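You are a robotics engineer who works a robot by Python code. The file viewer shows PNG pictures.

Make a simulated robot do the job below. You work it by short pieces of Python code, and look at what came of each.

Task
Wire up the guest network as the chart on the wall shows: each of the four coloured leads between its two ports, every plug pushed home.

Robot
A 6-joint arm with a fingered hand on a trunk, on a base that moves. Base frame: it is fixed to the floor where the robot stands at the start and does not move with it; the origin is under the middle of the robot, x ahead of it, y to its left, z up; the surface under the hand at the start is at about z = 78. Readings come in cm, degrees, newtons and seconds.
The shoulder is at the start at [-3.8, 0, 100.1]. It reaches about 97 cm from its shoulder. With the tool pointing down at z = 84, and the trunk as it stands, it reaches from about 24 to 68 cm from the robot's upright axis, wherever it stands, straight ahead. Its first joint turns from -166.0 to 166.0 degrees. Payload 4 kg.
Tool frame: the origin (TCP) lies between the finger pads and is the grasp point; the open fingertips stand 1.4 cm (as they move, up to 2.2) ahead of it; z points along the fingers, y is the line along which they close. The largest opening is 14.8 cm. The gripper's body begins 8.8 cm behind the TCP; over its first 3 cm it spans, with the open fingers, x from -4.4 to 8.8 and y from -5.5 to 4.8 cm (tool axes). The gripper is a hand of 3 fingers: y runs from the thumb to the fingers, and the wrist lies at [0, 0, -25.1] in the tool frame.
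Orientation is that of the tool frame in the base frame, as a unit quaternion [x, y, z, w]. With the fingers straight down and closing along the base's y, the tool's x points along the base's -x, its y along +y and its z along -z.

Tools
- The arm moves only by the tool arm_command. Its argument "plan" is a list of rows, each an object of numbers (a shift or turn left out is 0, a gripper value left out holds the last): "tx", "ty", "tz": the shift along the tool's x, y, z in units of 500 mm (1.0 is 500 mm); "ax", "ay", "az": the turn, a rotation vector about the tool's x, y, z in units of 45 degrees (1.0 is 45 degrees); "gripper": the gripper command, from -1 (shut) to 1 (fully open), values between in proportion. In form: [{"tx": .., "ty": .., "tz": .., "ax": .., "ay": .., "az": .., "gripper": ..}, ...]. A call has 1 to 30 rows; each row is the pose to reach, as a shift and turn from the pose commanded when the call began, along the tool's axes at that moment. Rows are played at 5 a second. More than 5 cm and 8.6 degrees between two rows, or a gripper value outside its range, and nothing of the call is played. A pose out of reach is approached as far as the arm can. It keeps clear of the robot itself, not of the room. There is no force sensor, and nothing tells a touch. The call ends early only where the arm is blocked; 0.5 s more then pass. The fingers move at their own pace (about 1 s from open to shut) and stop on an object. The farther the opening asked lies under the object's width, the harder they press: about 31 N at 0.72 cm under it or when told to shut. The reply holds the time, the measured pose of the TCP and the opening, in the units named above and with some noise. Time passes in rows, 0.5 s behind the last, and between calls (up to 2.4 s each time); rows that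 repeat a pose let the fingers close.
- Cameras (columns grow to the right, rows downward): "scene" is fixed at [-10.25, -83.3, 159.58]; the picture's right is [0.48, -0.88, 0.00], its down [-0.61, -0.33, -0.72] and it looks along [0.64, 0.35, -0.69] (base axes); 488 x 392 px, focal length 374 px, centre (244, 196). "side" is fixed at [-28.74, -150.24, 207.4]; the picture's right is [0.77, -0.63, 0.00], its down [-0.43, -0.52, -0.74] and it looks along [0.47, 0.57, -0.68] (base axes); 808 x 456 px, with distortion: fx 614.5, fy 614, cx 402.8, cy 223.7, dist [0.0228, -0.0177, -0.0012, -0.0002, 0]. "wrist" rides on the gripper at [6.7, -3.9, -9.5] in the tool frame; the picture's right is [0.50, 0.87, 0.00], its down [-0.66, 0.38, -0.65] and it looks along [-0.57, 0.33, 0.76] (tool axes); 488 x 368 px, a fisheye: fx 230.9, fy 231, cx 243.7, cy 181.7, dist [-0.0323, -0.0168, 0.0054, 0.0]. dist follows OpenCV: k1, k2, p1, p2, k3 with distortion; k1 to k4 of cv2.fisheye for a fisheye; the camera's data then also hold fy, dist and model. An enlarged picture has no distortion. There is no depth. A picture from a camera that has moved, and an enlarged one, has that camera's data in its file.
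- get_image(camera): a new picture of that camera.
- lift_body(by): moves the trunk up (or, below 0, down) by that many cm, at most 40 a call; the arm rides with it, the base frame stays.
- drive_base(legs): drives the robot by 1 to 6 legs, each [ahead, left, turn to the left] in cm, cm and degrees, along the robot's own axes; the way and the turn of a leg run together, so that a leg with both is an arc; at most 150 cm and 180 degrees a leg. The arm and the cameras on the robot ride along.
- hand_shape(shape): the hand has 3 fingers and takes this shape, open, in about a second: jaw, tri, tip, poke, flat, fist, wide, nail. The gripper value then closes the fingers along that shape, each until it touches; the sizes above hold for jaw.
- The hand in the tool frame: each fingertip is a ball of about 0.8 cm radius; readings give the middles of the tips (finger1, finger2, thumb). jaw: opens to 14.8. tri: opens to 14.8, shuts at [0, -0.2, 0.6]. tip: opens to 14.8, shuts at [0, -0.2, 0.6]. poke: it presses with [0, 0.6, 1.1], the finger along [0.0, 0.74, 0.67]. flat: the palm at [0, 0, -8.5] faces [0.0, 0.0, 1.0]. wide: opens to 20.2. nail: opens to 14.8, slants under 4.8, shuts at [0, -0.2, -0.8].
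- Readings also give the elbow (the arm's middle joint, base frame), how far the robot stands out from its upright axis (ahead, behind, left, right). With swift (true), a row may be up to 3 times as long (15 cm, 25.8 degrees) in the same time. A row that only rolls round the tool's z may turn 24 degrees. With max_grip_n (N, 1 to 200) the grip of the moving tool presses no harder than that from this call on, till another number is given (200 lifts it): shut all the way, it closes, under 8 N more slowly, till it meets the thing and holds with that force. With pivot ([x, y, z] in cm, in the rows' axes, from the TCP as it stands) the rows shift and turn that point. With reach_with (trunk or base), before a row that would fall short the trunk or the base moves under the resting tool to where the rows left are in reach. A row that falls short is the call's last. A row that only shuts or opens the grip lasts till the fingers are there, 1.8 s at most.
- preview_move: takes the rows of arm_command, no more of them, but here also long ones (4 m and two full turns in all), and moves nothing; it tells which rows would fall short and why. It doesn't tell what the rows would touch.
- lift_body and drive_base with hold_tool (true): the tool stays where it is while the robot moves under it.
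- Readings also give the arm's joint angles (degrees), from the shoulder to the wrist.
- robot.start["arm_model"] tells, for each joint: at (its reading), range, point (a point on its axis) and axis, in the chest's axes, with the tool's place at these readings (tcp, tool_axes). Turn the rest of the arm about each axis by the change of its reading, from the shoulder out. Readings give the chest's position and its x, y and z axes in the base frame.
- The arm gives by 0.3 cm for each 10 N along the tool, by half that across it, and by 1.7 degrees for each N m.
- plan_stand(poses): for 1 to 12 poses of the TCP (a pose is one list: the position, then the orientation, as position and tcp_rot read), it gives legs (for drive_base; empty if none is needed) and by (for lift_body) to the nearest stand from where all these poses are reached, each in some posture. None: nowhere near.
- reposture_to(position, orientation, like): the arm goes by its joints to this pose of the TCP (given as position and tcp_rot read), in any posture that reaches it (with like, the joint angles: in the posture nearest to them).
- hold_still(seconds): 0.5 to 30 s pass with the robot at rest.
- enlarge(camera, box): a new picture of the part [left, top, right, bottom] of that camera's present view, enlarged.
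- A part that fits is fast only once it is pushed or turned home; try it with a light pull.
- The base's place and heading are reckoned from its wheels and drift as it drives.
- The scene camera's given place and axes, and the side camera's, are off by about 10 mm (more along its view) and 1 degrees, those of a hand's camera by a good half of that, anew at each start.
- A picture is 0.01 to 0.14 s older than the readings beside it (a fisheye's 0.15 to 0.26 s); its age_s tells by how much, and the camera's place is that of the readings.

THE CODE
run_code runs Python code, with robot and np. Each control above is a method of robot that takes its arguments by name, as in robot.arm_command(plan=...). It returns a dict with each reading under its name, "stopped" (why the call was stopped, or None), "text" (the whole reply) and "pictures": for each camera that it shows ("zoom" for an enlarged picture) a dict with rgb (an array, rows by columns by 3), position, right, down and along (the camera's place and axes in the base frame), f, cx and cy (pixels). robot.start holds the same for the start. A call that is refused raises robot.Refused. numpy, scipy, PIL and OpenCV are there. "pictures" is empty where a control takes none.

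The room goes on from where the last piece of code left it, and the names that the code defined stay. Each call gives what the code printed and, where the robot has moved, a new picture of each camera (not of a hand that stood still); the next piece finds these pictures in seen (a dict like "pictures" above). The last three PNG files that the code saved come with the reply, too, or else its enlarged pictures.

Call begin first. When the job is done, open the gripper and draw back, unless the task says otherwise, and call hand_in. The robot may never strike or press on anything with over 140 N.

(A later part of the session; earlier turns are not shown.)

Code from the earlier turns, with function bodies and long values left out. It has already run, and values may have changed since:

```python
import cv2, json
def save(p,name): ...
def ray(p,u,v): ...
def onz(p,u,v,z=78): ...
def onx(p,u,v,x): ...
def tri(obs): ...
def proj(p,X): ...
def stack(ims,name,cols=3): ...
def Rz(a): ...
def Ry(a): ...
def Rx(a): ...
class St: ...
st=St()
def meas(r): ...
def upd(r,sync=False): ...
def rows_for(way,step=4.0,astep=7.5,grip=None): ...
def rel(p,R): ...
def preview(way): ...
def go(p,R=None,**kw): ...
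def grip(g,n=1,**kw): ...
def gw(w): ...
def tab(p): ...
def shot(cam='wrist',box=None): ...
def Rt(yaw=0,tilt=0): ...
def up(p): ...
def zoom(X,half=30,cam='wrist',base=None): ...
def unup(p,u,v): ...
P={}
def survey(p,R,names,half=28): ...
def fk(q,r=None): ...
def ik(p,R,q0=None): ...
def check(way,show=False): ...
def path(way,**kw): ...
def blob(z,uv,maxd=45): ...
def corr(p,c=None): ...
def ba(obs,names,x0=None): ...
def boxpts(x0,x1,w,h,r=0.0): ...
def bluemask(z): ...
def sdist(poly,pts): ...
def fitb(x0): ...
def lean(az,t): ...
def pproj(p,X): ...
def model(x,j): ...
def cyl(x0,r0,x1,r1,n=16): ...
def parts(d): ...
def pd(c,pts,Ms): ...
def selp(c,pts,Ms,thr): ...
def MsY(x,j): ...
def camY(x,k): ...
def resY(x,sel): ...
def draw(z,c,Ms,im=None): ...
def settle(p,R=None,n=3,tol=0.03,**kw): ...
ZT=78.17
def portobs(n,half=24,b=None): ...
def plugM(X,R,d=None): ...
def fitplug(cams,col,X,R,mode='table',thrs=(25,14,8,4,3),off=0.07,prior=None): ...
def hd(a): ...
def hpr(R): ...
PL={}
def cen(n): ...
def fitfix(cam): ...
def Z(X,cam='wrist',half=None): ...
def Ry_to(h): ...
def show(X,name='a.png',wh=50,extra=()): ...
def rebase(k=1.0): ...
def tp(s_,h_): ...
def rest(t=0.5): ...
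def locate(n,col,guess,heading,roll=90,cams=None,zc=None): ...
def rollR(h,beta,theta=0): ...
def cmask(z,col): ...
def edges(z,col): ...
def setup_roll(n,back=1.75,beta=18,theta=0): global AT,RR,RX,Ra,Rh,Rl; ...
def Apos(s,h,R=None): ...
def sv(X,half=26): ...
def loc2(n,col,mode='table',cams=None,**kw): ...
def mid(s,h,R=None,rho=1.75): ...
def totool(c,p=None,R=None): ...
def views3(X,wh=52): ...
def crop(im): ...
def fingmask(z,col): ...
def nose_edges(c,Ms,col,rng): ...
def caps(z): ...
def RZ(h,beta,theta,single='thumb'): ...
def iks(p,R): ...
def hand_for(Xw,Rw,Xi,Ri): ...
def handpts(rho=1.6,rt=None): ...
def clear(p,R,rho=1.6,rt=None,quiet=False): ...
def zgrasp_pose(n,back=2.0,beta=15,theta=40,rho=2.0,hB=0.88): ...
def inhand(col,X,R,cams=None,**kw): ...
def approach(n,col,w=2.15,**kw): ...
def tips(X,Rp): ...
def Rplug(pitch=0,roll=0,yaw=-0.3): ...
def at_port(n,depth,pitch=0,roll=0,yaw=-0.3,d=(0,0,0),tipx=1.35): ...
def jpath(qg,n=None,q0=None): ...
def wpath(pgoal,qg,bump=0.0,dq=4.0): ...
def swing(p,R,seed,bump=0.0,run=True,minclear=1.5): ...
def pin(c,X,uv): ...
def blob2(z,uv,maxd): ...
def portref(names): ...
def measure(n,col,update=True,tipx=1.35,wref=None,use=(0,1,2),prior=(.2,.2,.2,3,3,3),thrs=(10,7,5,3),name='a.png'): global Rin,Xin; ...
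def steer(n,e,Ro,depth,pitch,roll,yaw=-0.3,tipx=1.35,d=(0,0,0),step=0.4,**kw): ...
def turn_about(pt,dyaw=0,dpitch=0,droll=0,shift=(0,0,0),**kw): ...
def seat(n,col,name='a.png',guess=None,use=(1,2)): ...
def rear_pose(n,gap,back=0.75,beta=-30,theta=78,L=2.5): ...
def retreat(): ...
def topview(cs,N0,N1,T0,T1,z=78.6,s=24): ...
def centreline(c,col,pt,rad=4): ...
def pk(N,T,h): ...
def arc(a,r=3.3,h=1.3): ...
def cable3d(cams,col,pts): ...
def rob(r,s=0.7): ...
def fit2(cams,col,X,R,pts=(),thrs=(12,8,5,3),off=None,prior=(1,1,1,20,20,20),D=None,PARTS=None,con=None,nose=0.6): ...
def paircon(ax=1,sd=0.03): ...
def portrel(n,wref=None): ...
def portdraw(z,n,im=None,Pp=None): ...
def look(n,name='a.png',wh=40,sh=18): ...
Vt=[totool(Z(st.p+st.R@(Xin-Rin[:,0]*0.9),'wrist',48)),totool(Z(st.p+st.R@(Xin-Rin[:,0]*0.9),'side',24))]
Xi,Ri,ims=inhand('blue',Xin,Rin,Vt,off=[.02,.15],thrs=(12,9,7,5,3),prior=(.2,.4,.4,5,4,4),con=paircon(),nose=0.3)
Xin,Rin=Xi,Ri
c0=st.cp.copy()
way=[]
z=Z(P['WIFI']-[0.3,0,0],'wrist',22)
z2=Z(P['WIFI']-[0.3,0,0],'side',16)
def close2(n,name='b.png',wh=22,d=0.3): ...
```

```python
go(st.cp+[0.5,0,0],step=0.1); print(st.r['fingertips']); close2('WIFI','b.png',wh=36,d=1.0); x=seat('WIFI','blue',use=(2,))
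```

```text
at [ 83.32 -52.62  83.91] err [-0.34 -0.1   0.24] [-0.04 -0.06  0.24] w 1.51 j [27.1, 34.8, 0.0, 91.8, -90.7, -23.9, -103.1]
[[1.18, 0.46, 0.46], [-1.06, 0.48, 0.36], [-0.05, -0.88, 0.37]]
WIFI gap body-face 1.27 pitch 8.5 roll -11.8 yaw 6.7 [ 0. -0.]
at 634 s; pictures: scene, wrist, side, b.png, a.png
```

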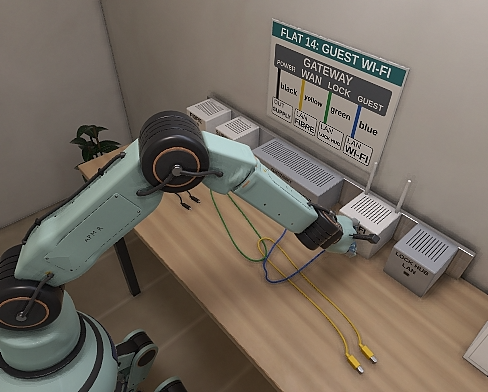

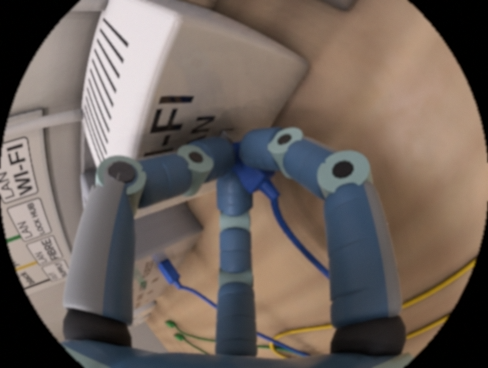

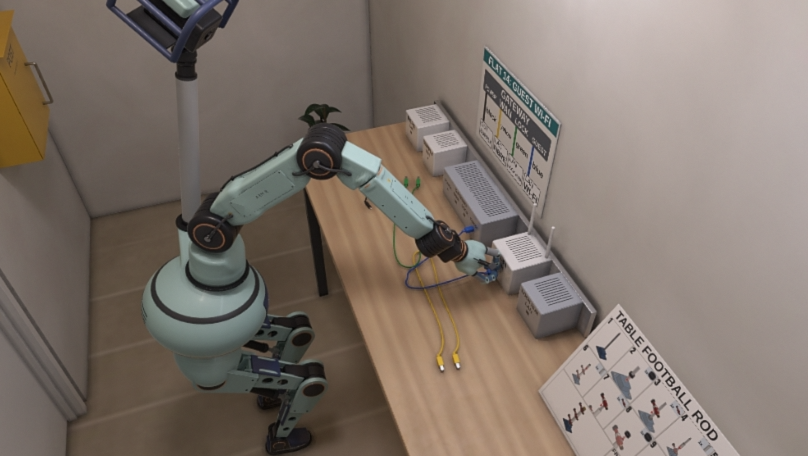

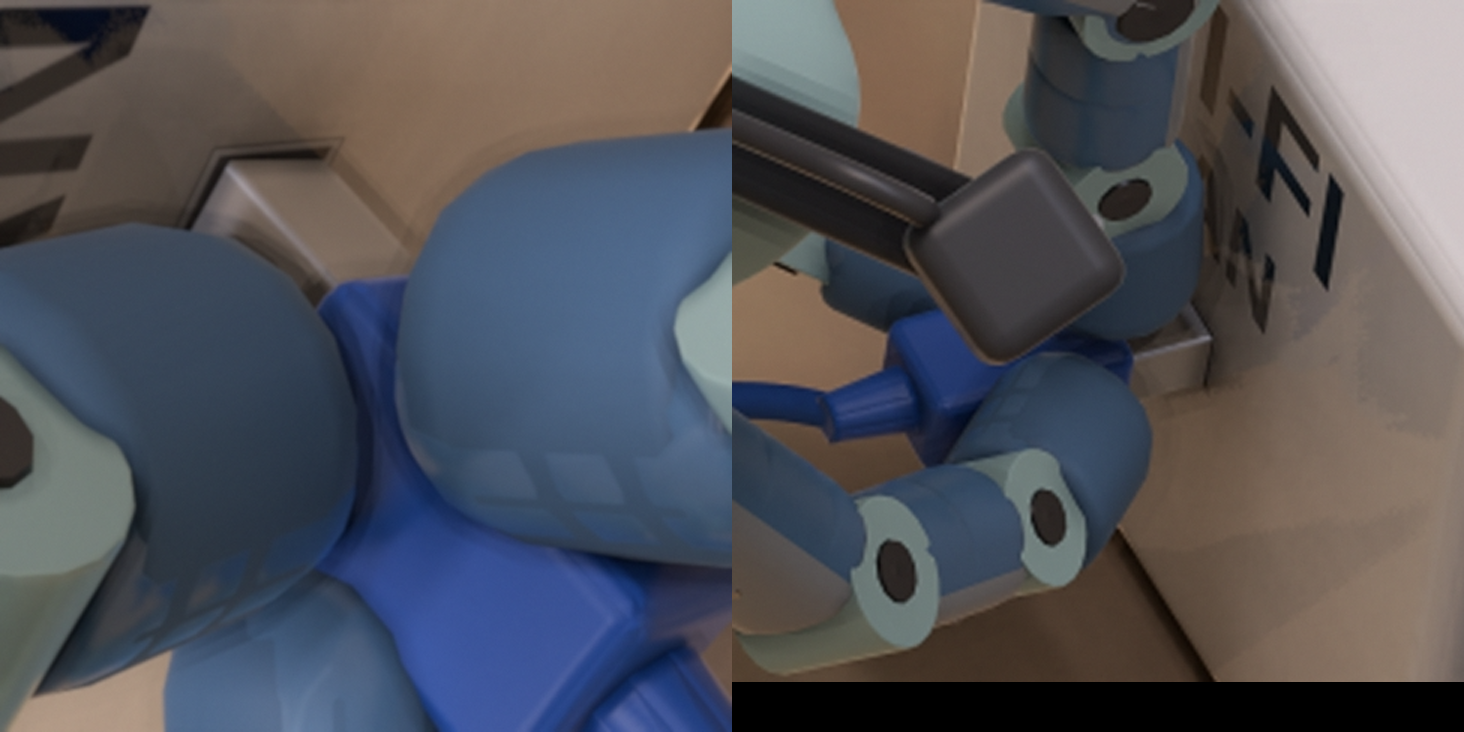

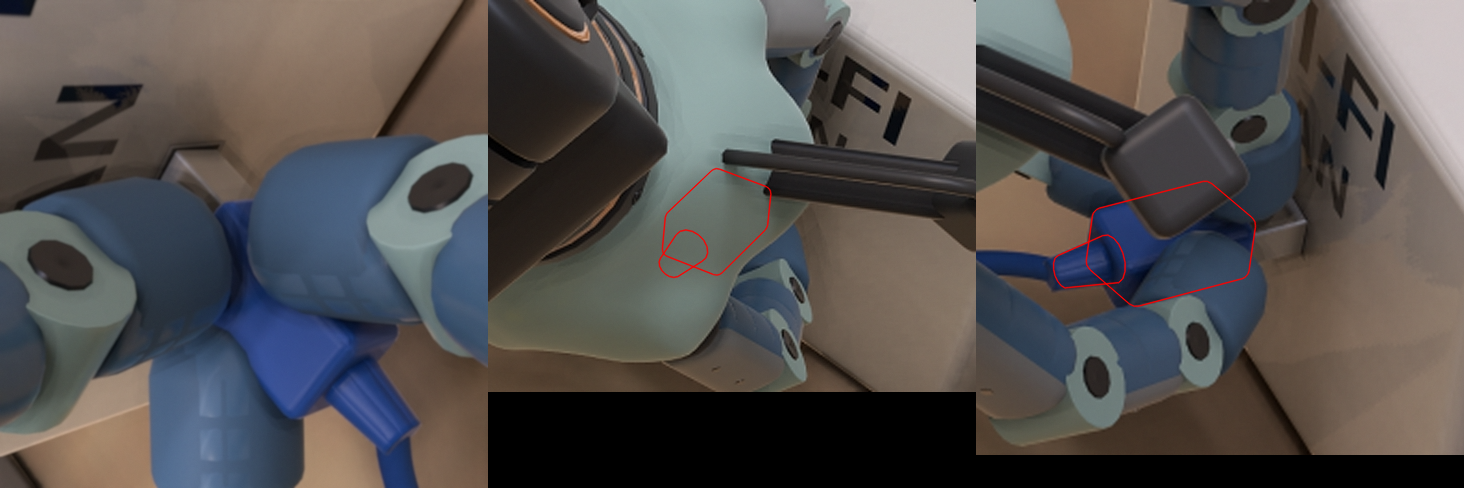

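```python
go(st.cp+[-1.5,0,0],step=0.3,quiet=True); go(st.cp+[-5.5,0,0],step=1)
Xg=Xin-Rin[:,0]*0.7
Vt=[totool(Z(st.p+st.R@(Xg-Rin[:,0]*0.9),'wrist',48)),totool(Z(st.p+st.R@(Xg-Rin[:,0]*0.9),'side',24))]
Xi,Ri,ims=inhand('blue',Xg,Rin,Vt,off=[.02,.15],thrs=(16,12,9,7,5,3),prior=(.2,.4,.4,10,10,10),con=paircon(sd=0.1),nose=0.3); stack([cv2.resize(i,None,fx=1.5,fy=1.5) for i in ims],'a.png'); print(fit2.off)
for s in('f1',):
    for p in([75,-53,80],[82.5,-52.66,84]):
        for th in(36,42): print(s,p,th,iks(p,RZ(0,0,th,s)))
```

```text
at [ 76.55 -52.37  83.64] err [-0.11  0.15 -0.03] [-0.18 -0.08  0.18] w 1.46 j [30.6, 28.7, 0.0, 105.8, -76.9, -27.5, -120.9]
in hand [ 0.02 -0.15  1.34] world [ 77.61 -52.38  82.81] [ -7.16 -10.84   3.24] sd [0.04 0.03 0.07 2.43 4.17 4.14]
  tips in plug frame [[-0.93, -1.21, 0.42], [-1.0, 1.09, 0.55], [0.05, 0.07, 1.21]]
[[ 0.   -0.    0.  ]
 [ 0.    0.05 -0.02]]
f1 [75, -53, 80] 36 [[30, 31, 0, 102, 82, 22, -43], [30, 31, 0, 102, -98, -22, 137]]
f1 [75, -53, 80] 42 [[31, 32, 0, 106, 104, 26, -66], [31, 32, 0, 106, -76, -26, 114]]
f1 [82.5, -52.66, 84] 36 [[26, 34, 0, 87, -127, -24, 170], [26, 34, 0, 87, 53, 24, -10]]
f1 [82.5, -52.66, 84] 42 [[27, 34, 0, 91, -102, -22, 146], [27, 34, 0, 91, 78, 22, -34]]
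at 637 s; pictures: scene, wrist, side, a.png
```

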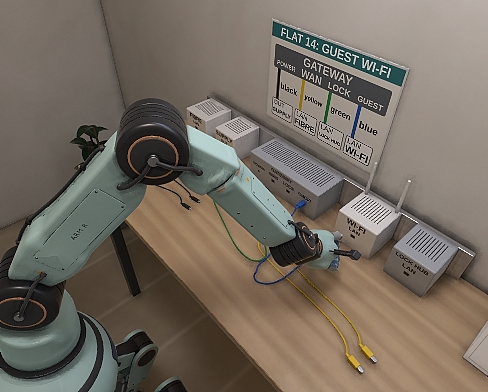

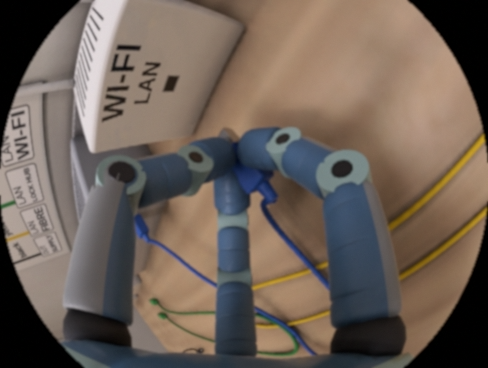

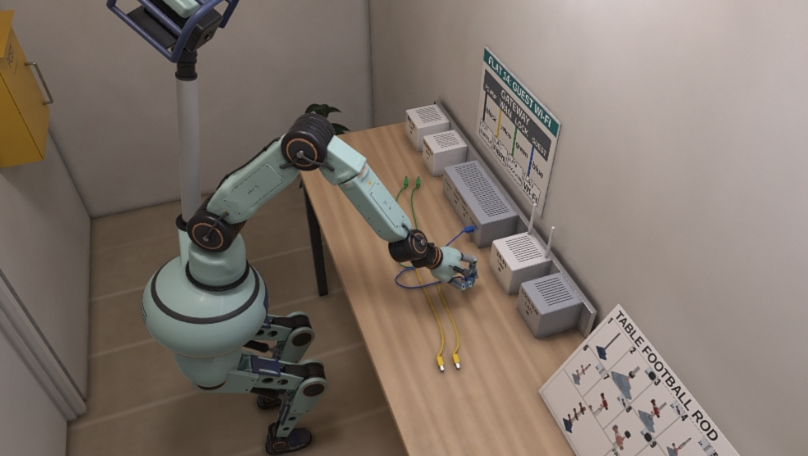

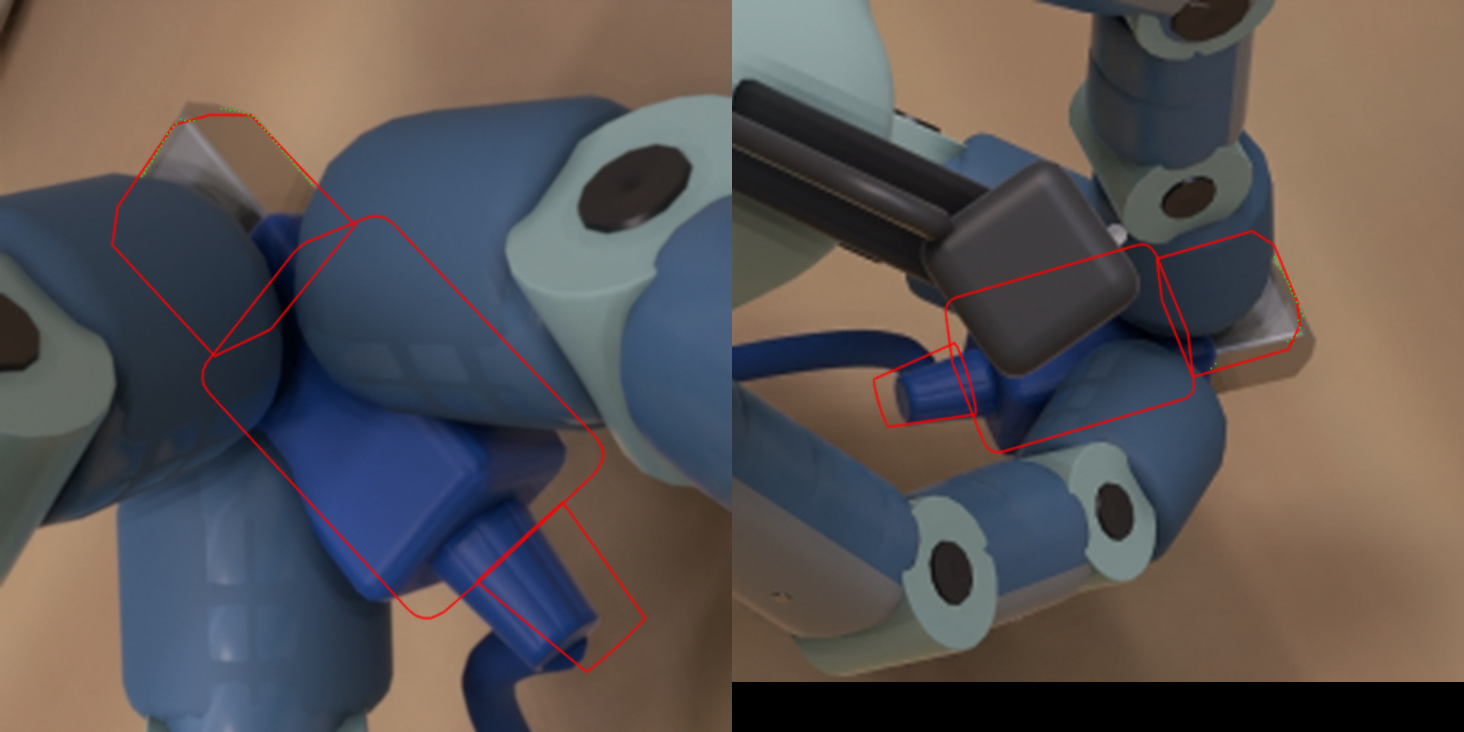

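```python
go([75.8,-52.6,81.0],RZ(0,0,40),step=0.8,astep=3,quiet=True); go(st.cp+[0,0,-0.75],step=0.25)
grip(gw(1.9),3,max_grip_n=4); grip(gw(2.8),3)
go(st.cp+[-0.3,0,2],step=0.5,quiet=True); go(st.cp+[-2,0,5],step=2)
V=views3([76,-52.6,78.8],50); stack([crop(z['rgb']) for z in V],'a.png')
```

```text
at [ 75.85 -52.49  80.44] err [0.05 0.11 0.19] [ 0.08 -0.31  0.13] w 1.19 j [29.8, 31.3, 0.0, 104.3, -83.4, -23.9, -117.7]
grip 1.87 [[1.51, 0.9, 0.52], [-1.58, 0.86, 0.6], [-0.02, -1.72, 0.6]] None
grip 2.72 [[1.88, 1.08, 0.61], [-2.01, 1.02, 0.58], [-0.01, -2.22, 0.61]] None
at [ 73.58 -52.42  87.39] err [0.08 0.18 0.14] [-0.    0.06 -0.07] w 2.72 j [31.9, 21.6, 0.0, 107.5, -99.6, -25.4, -101.5]
at 644 s; pictures: scene, wrist, side, a.png
```

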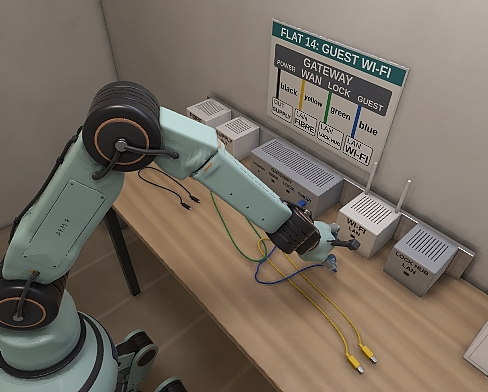

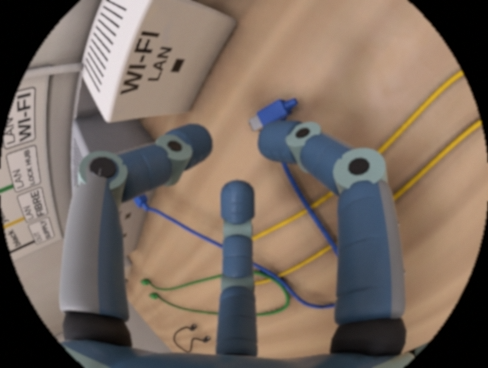

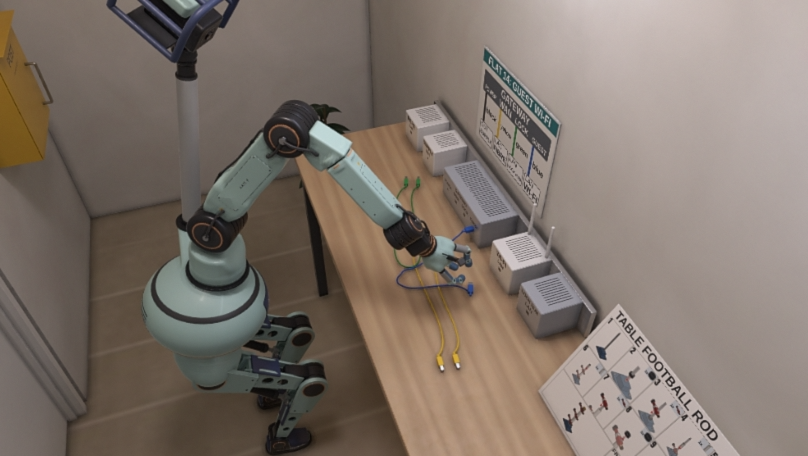

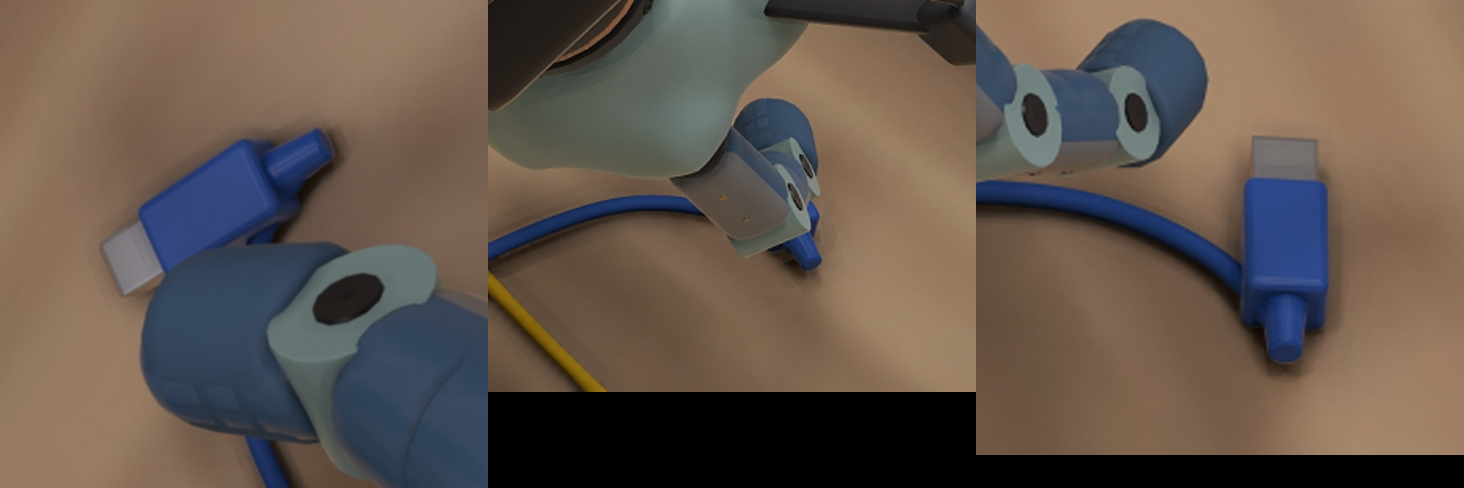

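```python
go(st.cp+[-3,6,2],step=2)
V=views3([75.5,-54,78.8],45)
ims=locate('bA','blue',(75.5,-54),62,roll=0,cams=V[1:][::-1])
X,Rp=PL['bA']
Xo,Ro,ims=fit2(V,'blue',X,Rp,off=[.08,.12,.12],thrs=(16,12,8,5,3),nose=0.2); print(Xo,hpr(Ro),fit2.sd,fit2.off)
stack(ims,'a.png'); stack([crop(z['rgb']) for z in V],'b.png')
```

```text
at [ 70.43 -46.62  89.39] err [-0.07 -0.02  0.14] [-0.04  0.08  0.02] w 2.72 j [27.4, 12.9, 0.0, 118.1, -93.3, -21.8, -105.2]
bA [ 77.35 -52.27  78.78] [64.61  0.    0.  ]
[ 77.43 -51.99  78.43] [64.63  2.41 -4.14] [0.09 0.07 0.14 1.01 1.09 0.42] [[ 0.1  -0.1   0.01]
 [-0.12  0.16 -0.04]
 [-0.12  0.05  0.01]]
at 645 s; pictures: scene, wrist, side, a.png, b.png
```

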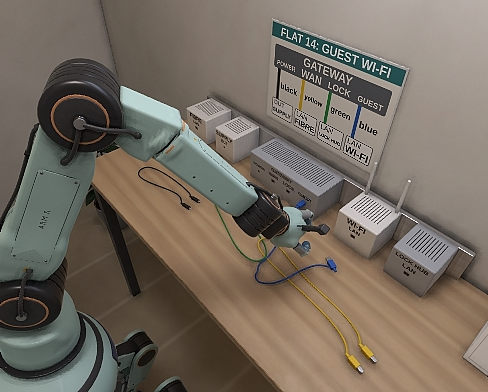

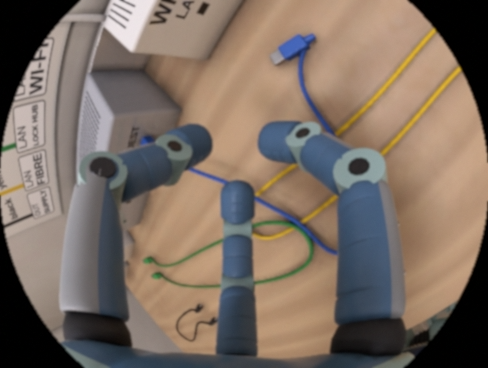

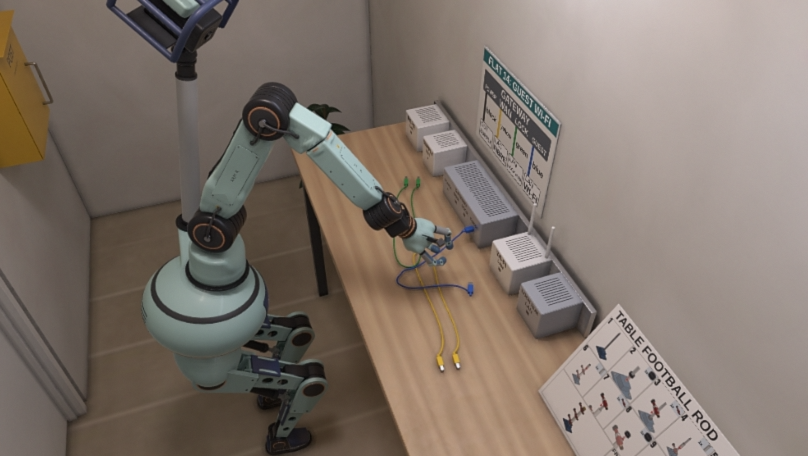

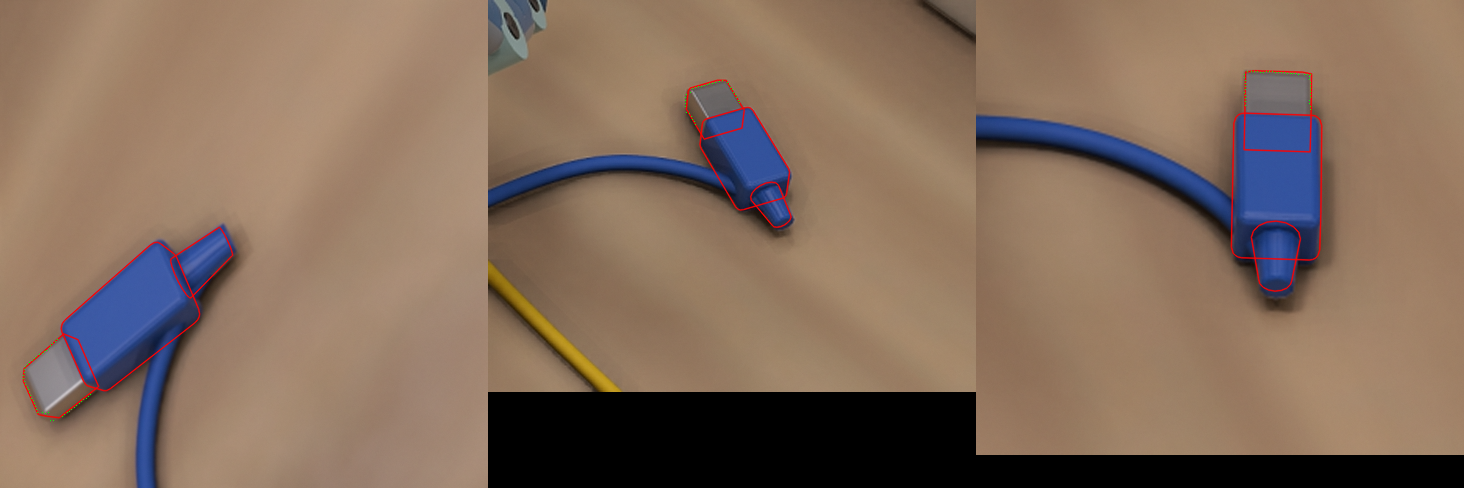

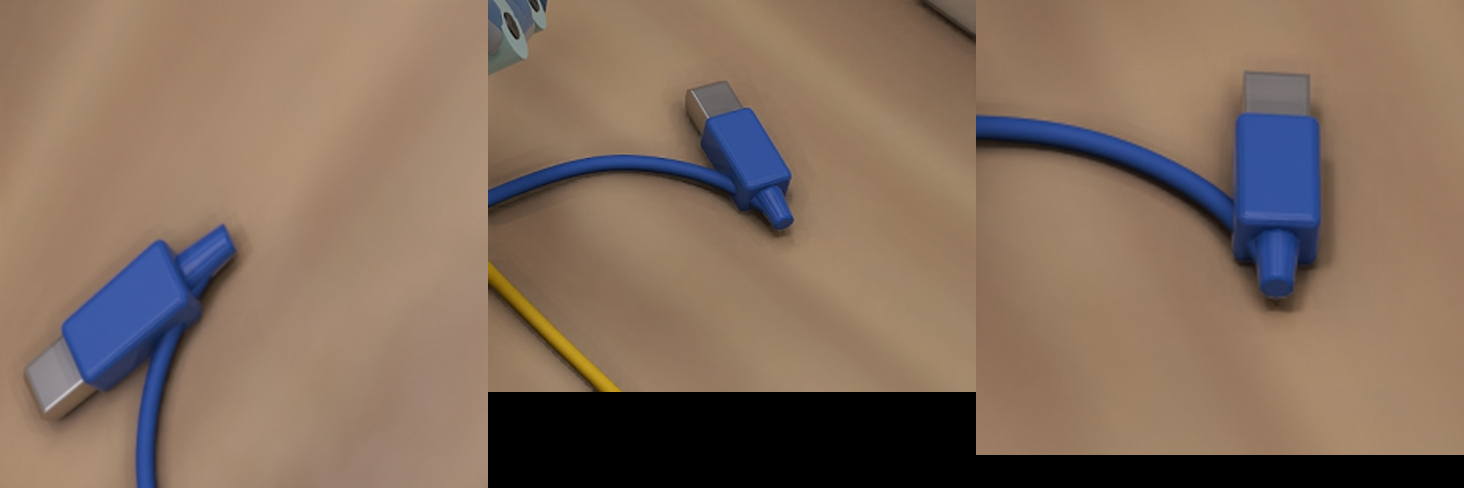

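```python
SANG={'thumb':-90,'f1':30}
def zgrasp_pose(n,back=2.0,beta=15,theta=40,rho=2.0,hB=0.88,single='thumb',dh=0):
    X,Rp=PL[n]; h=hpr(Rp)[0]; R=RZ(h+dh,beta,theta,single)
    m=np.array([X[0],X[1],ZT])-hd(h)*back+[0,0,hB+1.35*np.sin(np.radians(beta))]
    return m-R@(hd(SANG[single]+180)*0.72+[0,0,0.6]),R
PL['bA']=(X,Rp)
KW=dict(beta=0,theta=40,hB=1.08,back=2.1,single='f1')
p,R=zgrasp_pose('bA',**KW); clear(p,R,2.0); print(p,iks(p,R)); print(st.r['joint angles'])
for h in(64,45,30,15,0): print(h,iks([75,-53,85],RZ(h,0,40,'f1')))
```

```text
table: [('f2tip', np.float64(0.08)), ('thtip', np.float64(0.08)), ('thdip', np.float64(0.7)), ('f2dip', np.float64(0.7))] boxes: [('f2pip', np.float64(5.93)), ('f2dip', np.float64(6.08)), ('f2mid', np.float64(6.18))]
[ 76.52 -54.02  80.17] [[37, 56, 0, 54, 47, 78, -60], [37, 56, 0, 54, -133, -78, 120]]
[27.4, 12.9, 0.0, 118.1, -93.3, -21.8, -105.2]
64 [[38, 48, 0, 62, 47, 78, -60], [38, 48, 0, 62, -133, -78, 120]]
45 [[38, 39, 0, 79, -125, -62, 125], [38, 39, 0, 79, 55, 62, -55]]
30 [[37, 34, 0, 90, -117, -49, 129], [37, 34, 0, 90, 63, 49, -51]]
15 [[35, 29, 0, 99, -107, -37, 132], [35, 29, 0, 99, 73, 37, -48]]
0 [[31, 26, 0, 105, -96, -25, 135], [31, 26, 0, 105, 84, 25, -45]]
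at 645 s; pictures: none, as the robot has not moved
```

```python
go(st.cp+[0,-3,4],step=3,quiet=True)
swing(p+[-1,-1,7],R,[37,50,0,60,47,78,-60],bump=2)
go(p+[0,0,3.5],R,step=1.5)
ims=loc2('bA','blue',thrs=(14,8,4,3)); stack(ims+[sv(cen('bA'),40)],'a.png')
```

```text
goal [ 39.09  50.09   0.    53.63  45.89  83.32 -57.16] min clear [7.21 7.01] n 39 j3 max 117.24677971359735
at [ 75.42 -55.04  87.26] err [-0.1  -0.01  0.09] [ 0.25 -0.13  0.11] w 2.73 j [39.3, 49.9, 0.0, 53.7, 46.0, 83.6, -57.4]
at [ 76.31 -54.17  83.74] err [-0.21 -0.15  0.07] [ 0.13 -0.31  0.03] w 2.73 j [37.8, 52.5, 0.0, 54.4, 46.6, 80.3, -58.8]
bA [ 77.36 -52.13  78.74] [66.12  0.    0.  ] sd [0.09 0.07 0.07 1.   1.   0.35]
at 656 s; pictures: scene, wrist, side, a.png
```

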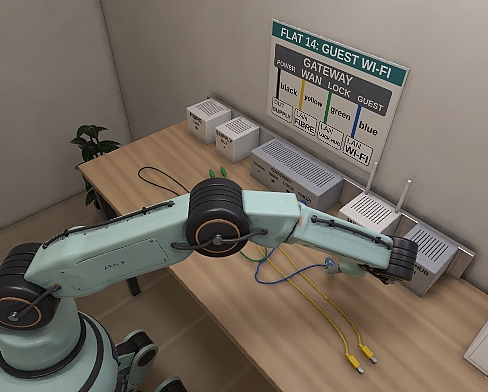

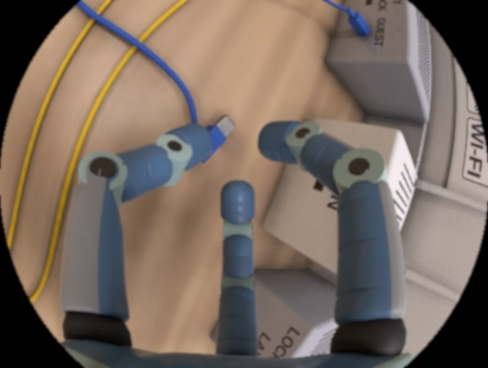

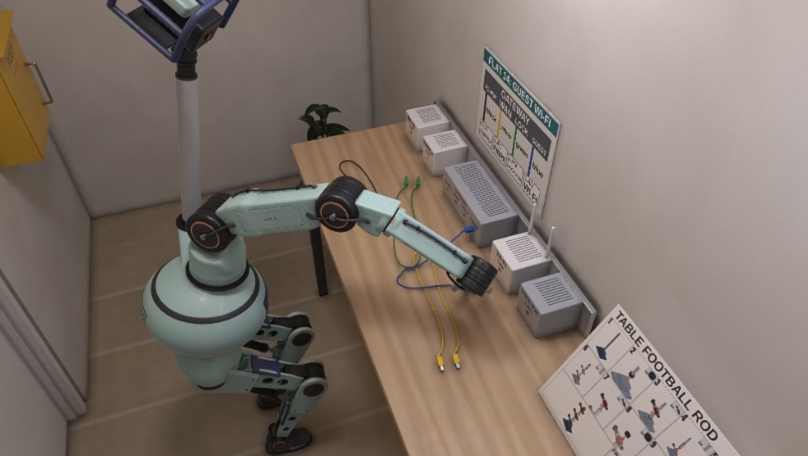

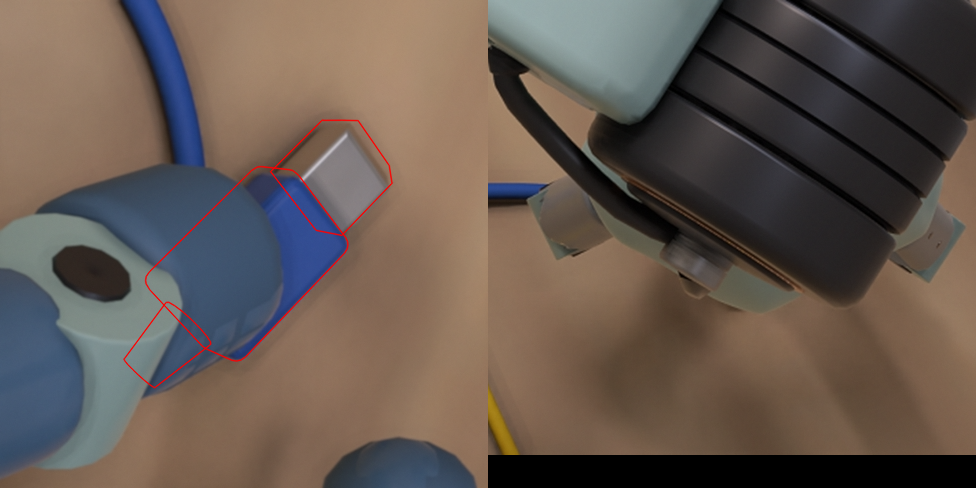

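```python
ims=approach('bA','blue',w=2.6,**KW); stack(ims+[Z(cen('bA'),'scene',24)['rgb']],'a.png')
```

```text
table: [('f2tip', np.float64(0.05)), ('thtip', np.float64(0.05)), ('thdip', np.float64(0.67)), ('f2dip', np.float64(0.67))] boxes: [('f2pip', np.float64(5.69)), ('f2dip', np.float64(5.89)), ('f2mid', np.float64(5.96))]
grip 2.92 [[1.96, 1.22, 0.61], [-1.99, 1.09, 0.53], [0.06, -2.32, 0.66]] None
grip 2.47 [[1.75, 0.97, 0.61], [-1.63, 0.97, 0.61], [0.04, -2.08, 0.58]] None
rest [ 76.46 -53.92  82.76] fk [ 76.33 -54.03  82.74] cmd [ 76.5  -54.07  82.6 ]
bA [ 77.34 -52.18  78.77] [66.59  0.    0.  ] sd [0.08 0.07 0.06 1.   1.   0.21]
rest [ 76.5  -54.08  80.07] fk [ 76.48 -54.04  80.11] cmd [ 76.58 -53.95  80.17]
bA [ 77.13 -52.29  78.85] [67.46  0.    0.  ] sd [0.08 0.07 0.12 1.   1.   0.19]
tips [[0.17, -0.19, 2.03], [-2.34, -1.87, 0.14], [-2.28, 1.53, 0.19]]
at 661 s; pictures: scene, wrist, side, a.png
```

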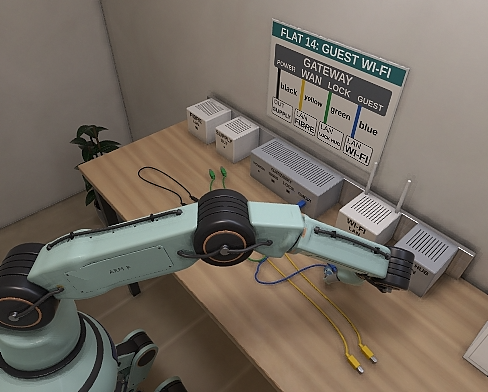

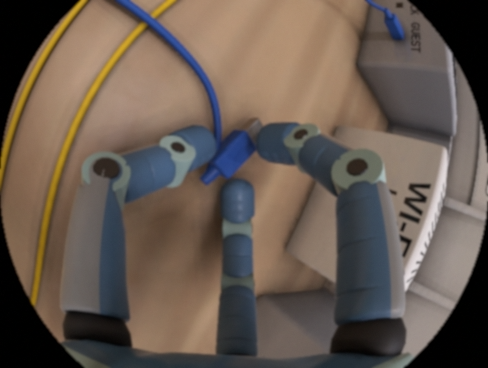

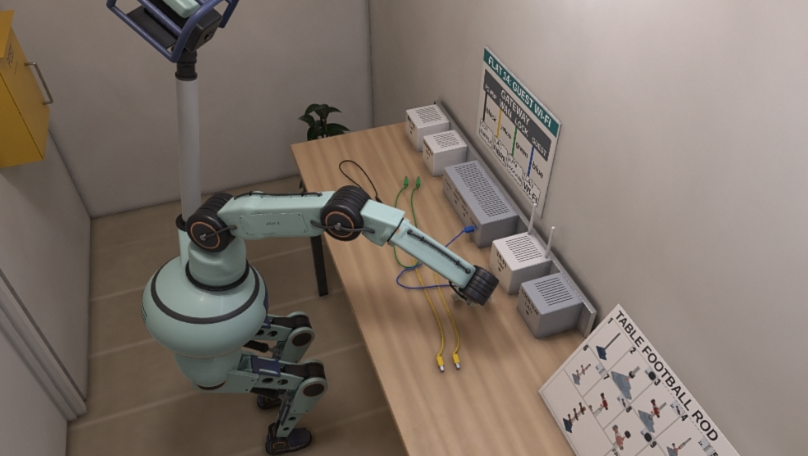

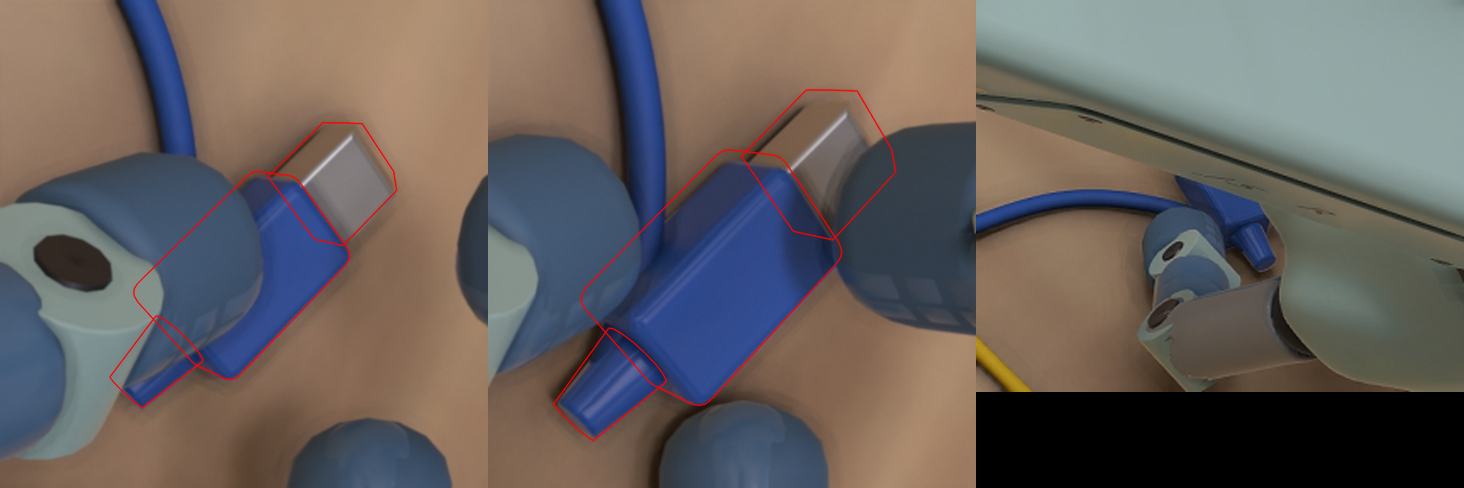

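```python
X,Rp=np.array([77.3,-52.2,78.77]),Rz(66.5); PL['bA']=(X,Rp); print(tips(X,Rp))
go(st.cp+hd(66.5)*0.33,step=0.15); print(tips(X,Rp))
grip(gw(2.15),3,max_grip_n=4); print(tips(X,Rp))
a=Z(cen('bA'),'wrist',45); a=draw(a,a,plugM(X,Rp))
go(st.cp+[0,0,-0.1],step=0.2); print(tips(X,Rp))
grip(gw(1.8),3); print(tips(X,Rp))
b=Z(cen('bA'),'wrist',45); b=draw(b,b,plugM(X,Rp))
stack([a,b,Z(cen('bA'),'scene',20)['rgb']],'a.png')
```

```text
[[0.02, -0.07, 2.11], [-2.46, -1.79, 0.23], [-2.46, 1.61, 0.27]]
at [ 76.72 -53.84  80.28] err [ 0.01 -0.19  0.11] [-0.31  0.16 -0.01] w 2.65 j [36.7, 56.7, 0.0, 51.6, 45.9, 79.5, -60.2]
[[0.33, -0.17, 2.32], [-2.16, -1.89, 0.44], [-2.2, 1.86, 0.24]]
grip 2.32 [[1.13, 0.64, 0.25], [-1.29, 0.83, 0.34], [-0.01, -1.69, 0.54]] None
[[-0.53, -0.12, 2.1], [-2.01, -1.5, 0.75], [-2.0, 1.32, 0.5]]
at [ 76.84 -53.83  80.05] err [ 0.13 -0.18 -0.02] [-0.22  0.1  -0.02] w 2.02 j [36.7, 56.8, 0.0, 51.6, 46.0, 79.4, -60.3]
[[-0.41, -0.28, 1.8], [-1.91, -1.64, 0.55], [-1.99, 1.23, 0.32]]
grip 1.86 [[1.01, 0.48, 0.31], [-1.16, 0.87, 0.52], [0.05, -1.63, 0.49]] None
[[-0.61, -0.14, 1.74], [-1.76, -1.56, 0.51], [-1.94, 1.21, 0.4]]
at 664 s; pictures: scene, wrist, side, a.png
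```

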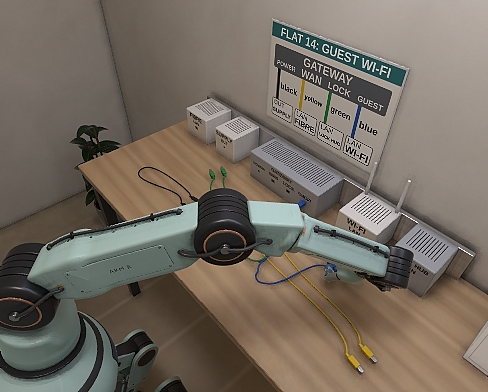

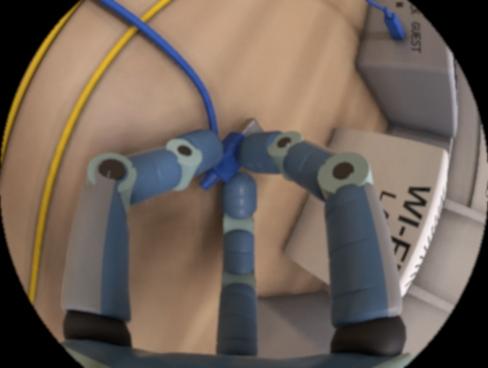

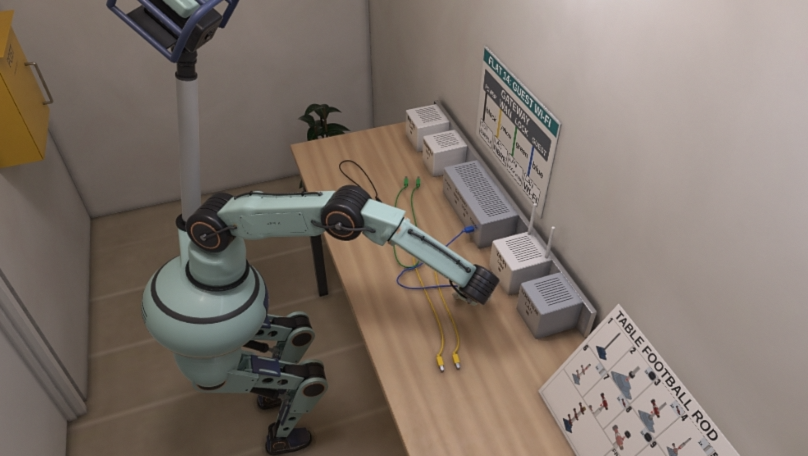

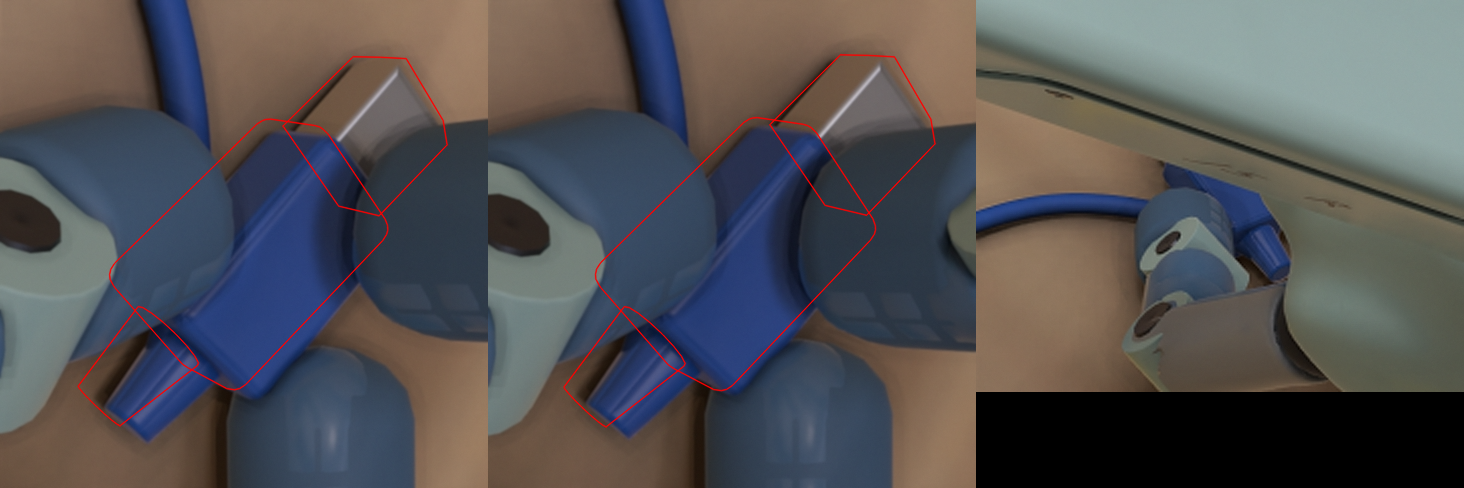

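```python
grip(gw(1.4),3); print(tips(X,Rp))
Xin,Rin=st.R.T@(X-st.p),st.R.T@Rp
go(st.cp+[0,0,1.5],step=0.5)
z=Z(st.p+st.R@(Xin-Rin[:,0]*1.0),'wrist',45); a=draw(z,z,plugM(st.p+st.R@Xin,st.R@Rin))
p,R=hand_for([79.5,-51.5,ZT+2.2],Rz(-5),Xin,Rin); clear(p,R,1.6)
go(p,R,step=1,astep=5)
V=views3(st.p+st.R@(Xin-Rin[:,0]*1.0),45)
stack([a]+[crop(draw(z,z,plugM(st.p+st.R@Xin,st.R@Rin))) for z in V],'a.png',4)
```

```text
grip 1.86 [[0.83, 0.57, 0.25], [-1.16, 0.87, 0.52], [0.05, -1.63, 0.49]] None
[[-0.74, -0.3, 1.72], [-1.77, -1.55, 0.51], [-1.95, 1.22, 0.4]]
at [ 76.69 -53.77  81.43] err [-0.01 -0.12 -0.14] [-0.18  0.12 -0.1 ] w 1.85 j [36.9, 55.5, 0.0, 51.7, 45.8, 80.3, -59.6]
table: [('f2tip', np.float64(1.68)), ('thtip', np.float64(1.68)), ('f2dip', np.float64(2.31)), ('thdip', np.float64(2.31))] boxes: [('f1dip', np.float64(4.98)), ('f1tip', np.float64(5.24)), ('f1mid', np.float64(5.41))]
at [ 77.78 -51.58  81.42] err [-0.04 -0.   -0.22] [0.18 0.38 0.2 ] w 1.85 j [26.4, 30.5, 0.0, 102.1, 92.4, 18.1, -46.8]
at 669 s; pictures: scene, wrist, side, a.png
```

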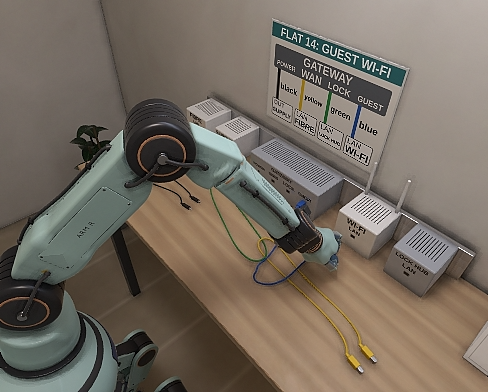

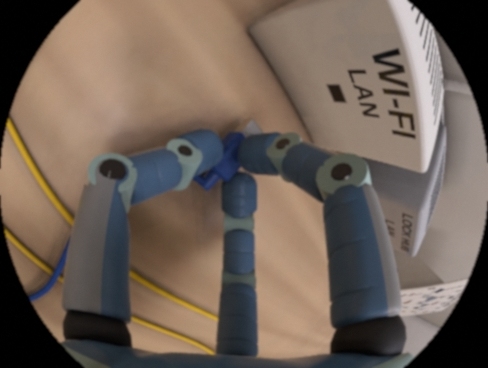

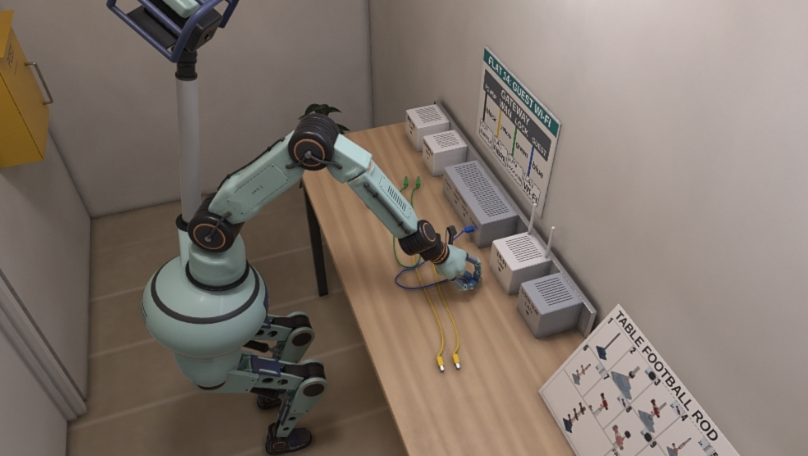

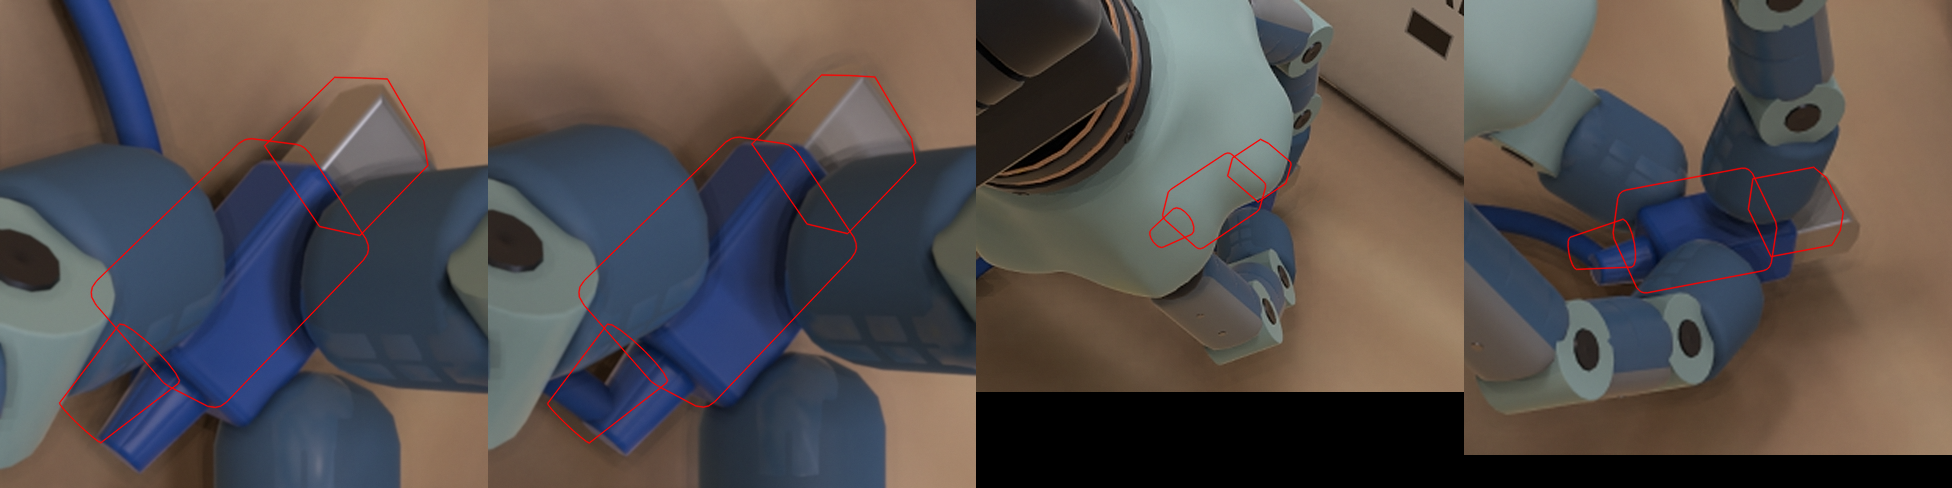

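```python
Vt=[totool(V[0]),totool(V[2])]
pts=[(0,[-3.54,0,0],np.array([120,442.])),(1,[-3.54,0,0],np.array([293,268.]))]
Xi,Ri,ims=inhand('blue',Xin,Rin,Vt,pts=pts,off=[.02,.2],thrs=(16,12,9,7,5,3),prior=(.4,.4,.4,10,10,10),nose=0.3); stack([cv2.resize(i,None,fx=1.5,fy=1.5) for i in ims],'a.png'); print(fit2.off)
```

```text
in hand [0.44 0.18 2.29] world [ 79.6  -51.66  79.95] [-0.42  3.73  3.91] sd [0.04 0.03 0.06 1.74 1.07 1.69]
  tips in plug frame [[-1.02, 0.04, 1.85], [-2.07, -1.21, 0.65], [-2.03, 1.55, 0.37]]
[[ 0.    0.    0.  ]
 [-0.05 -0.07 -0.07]]
at 669 s; pictures: a.png
```

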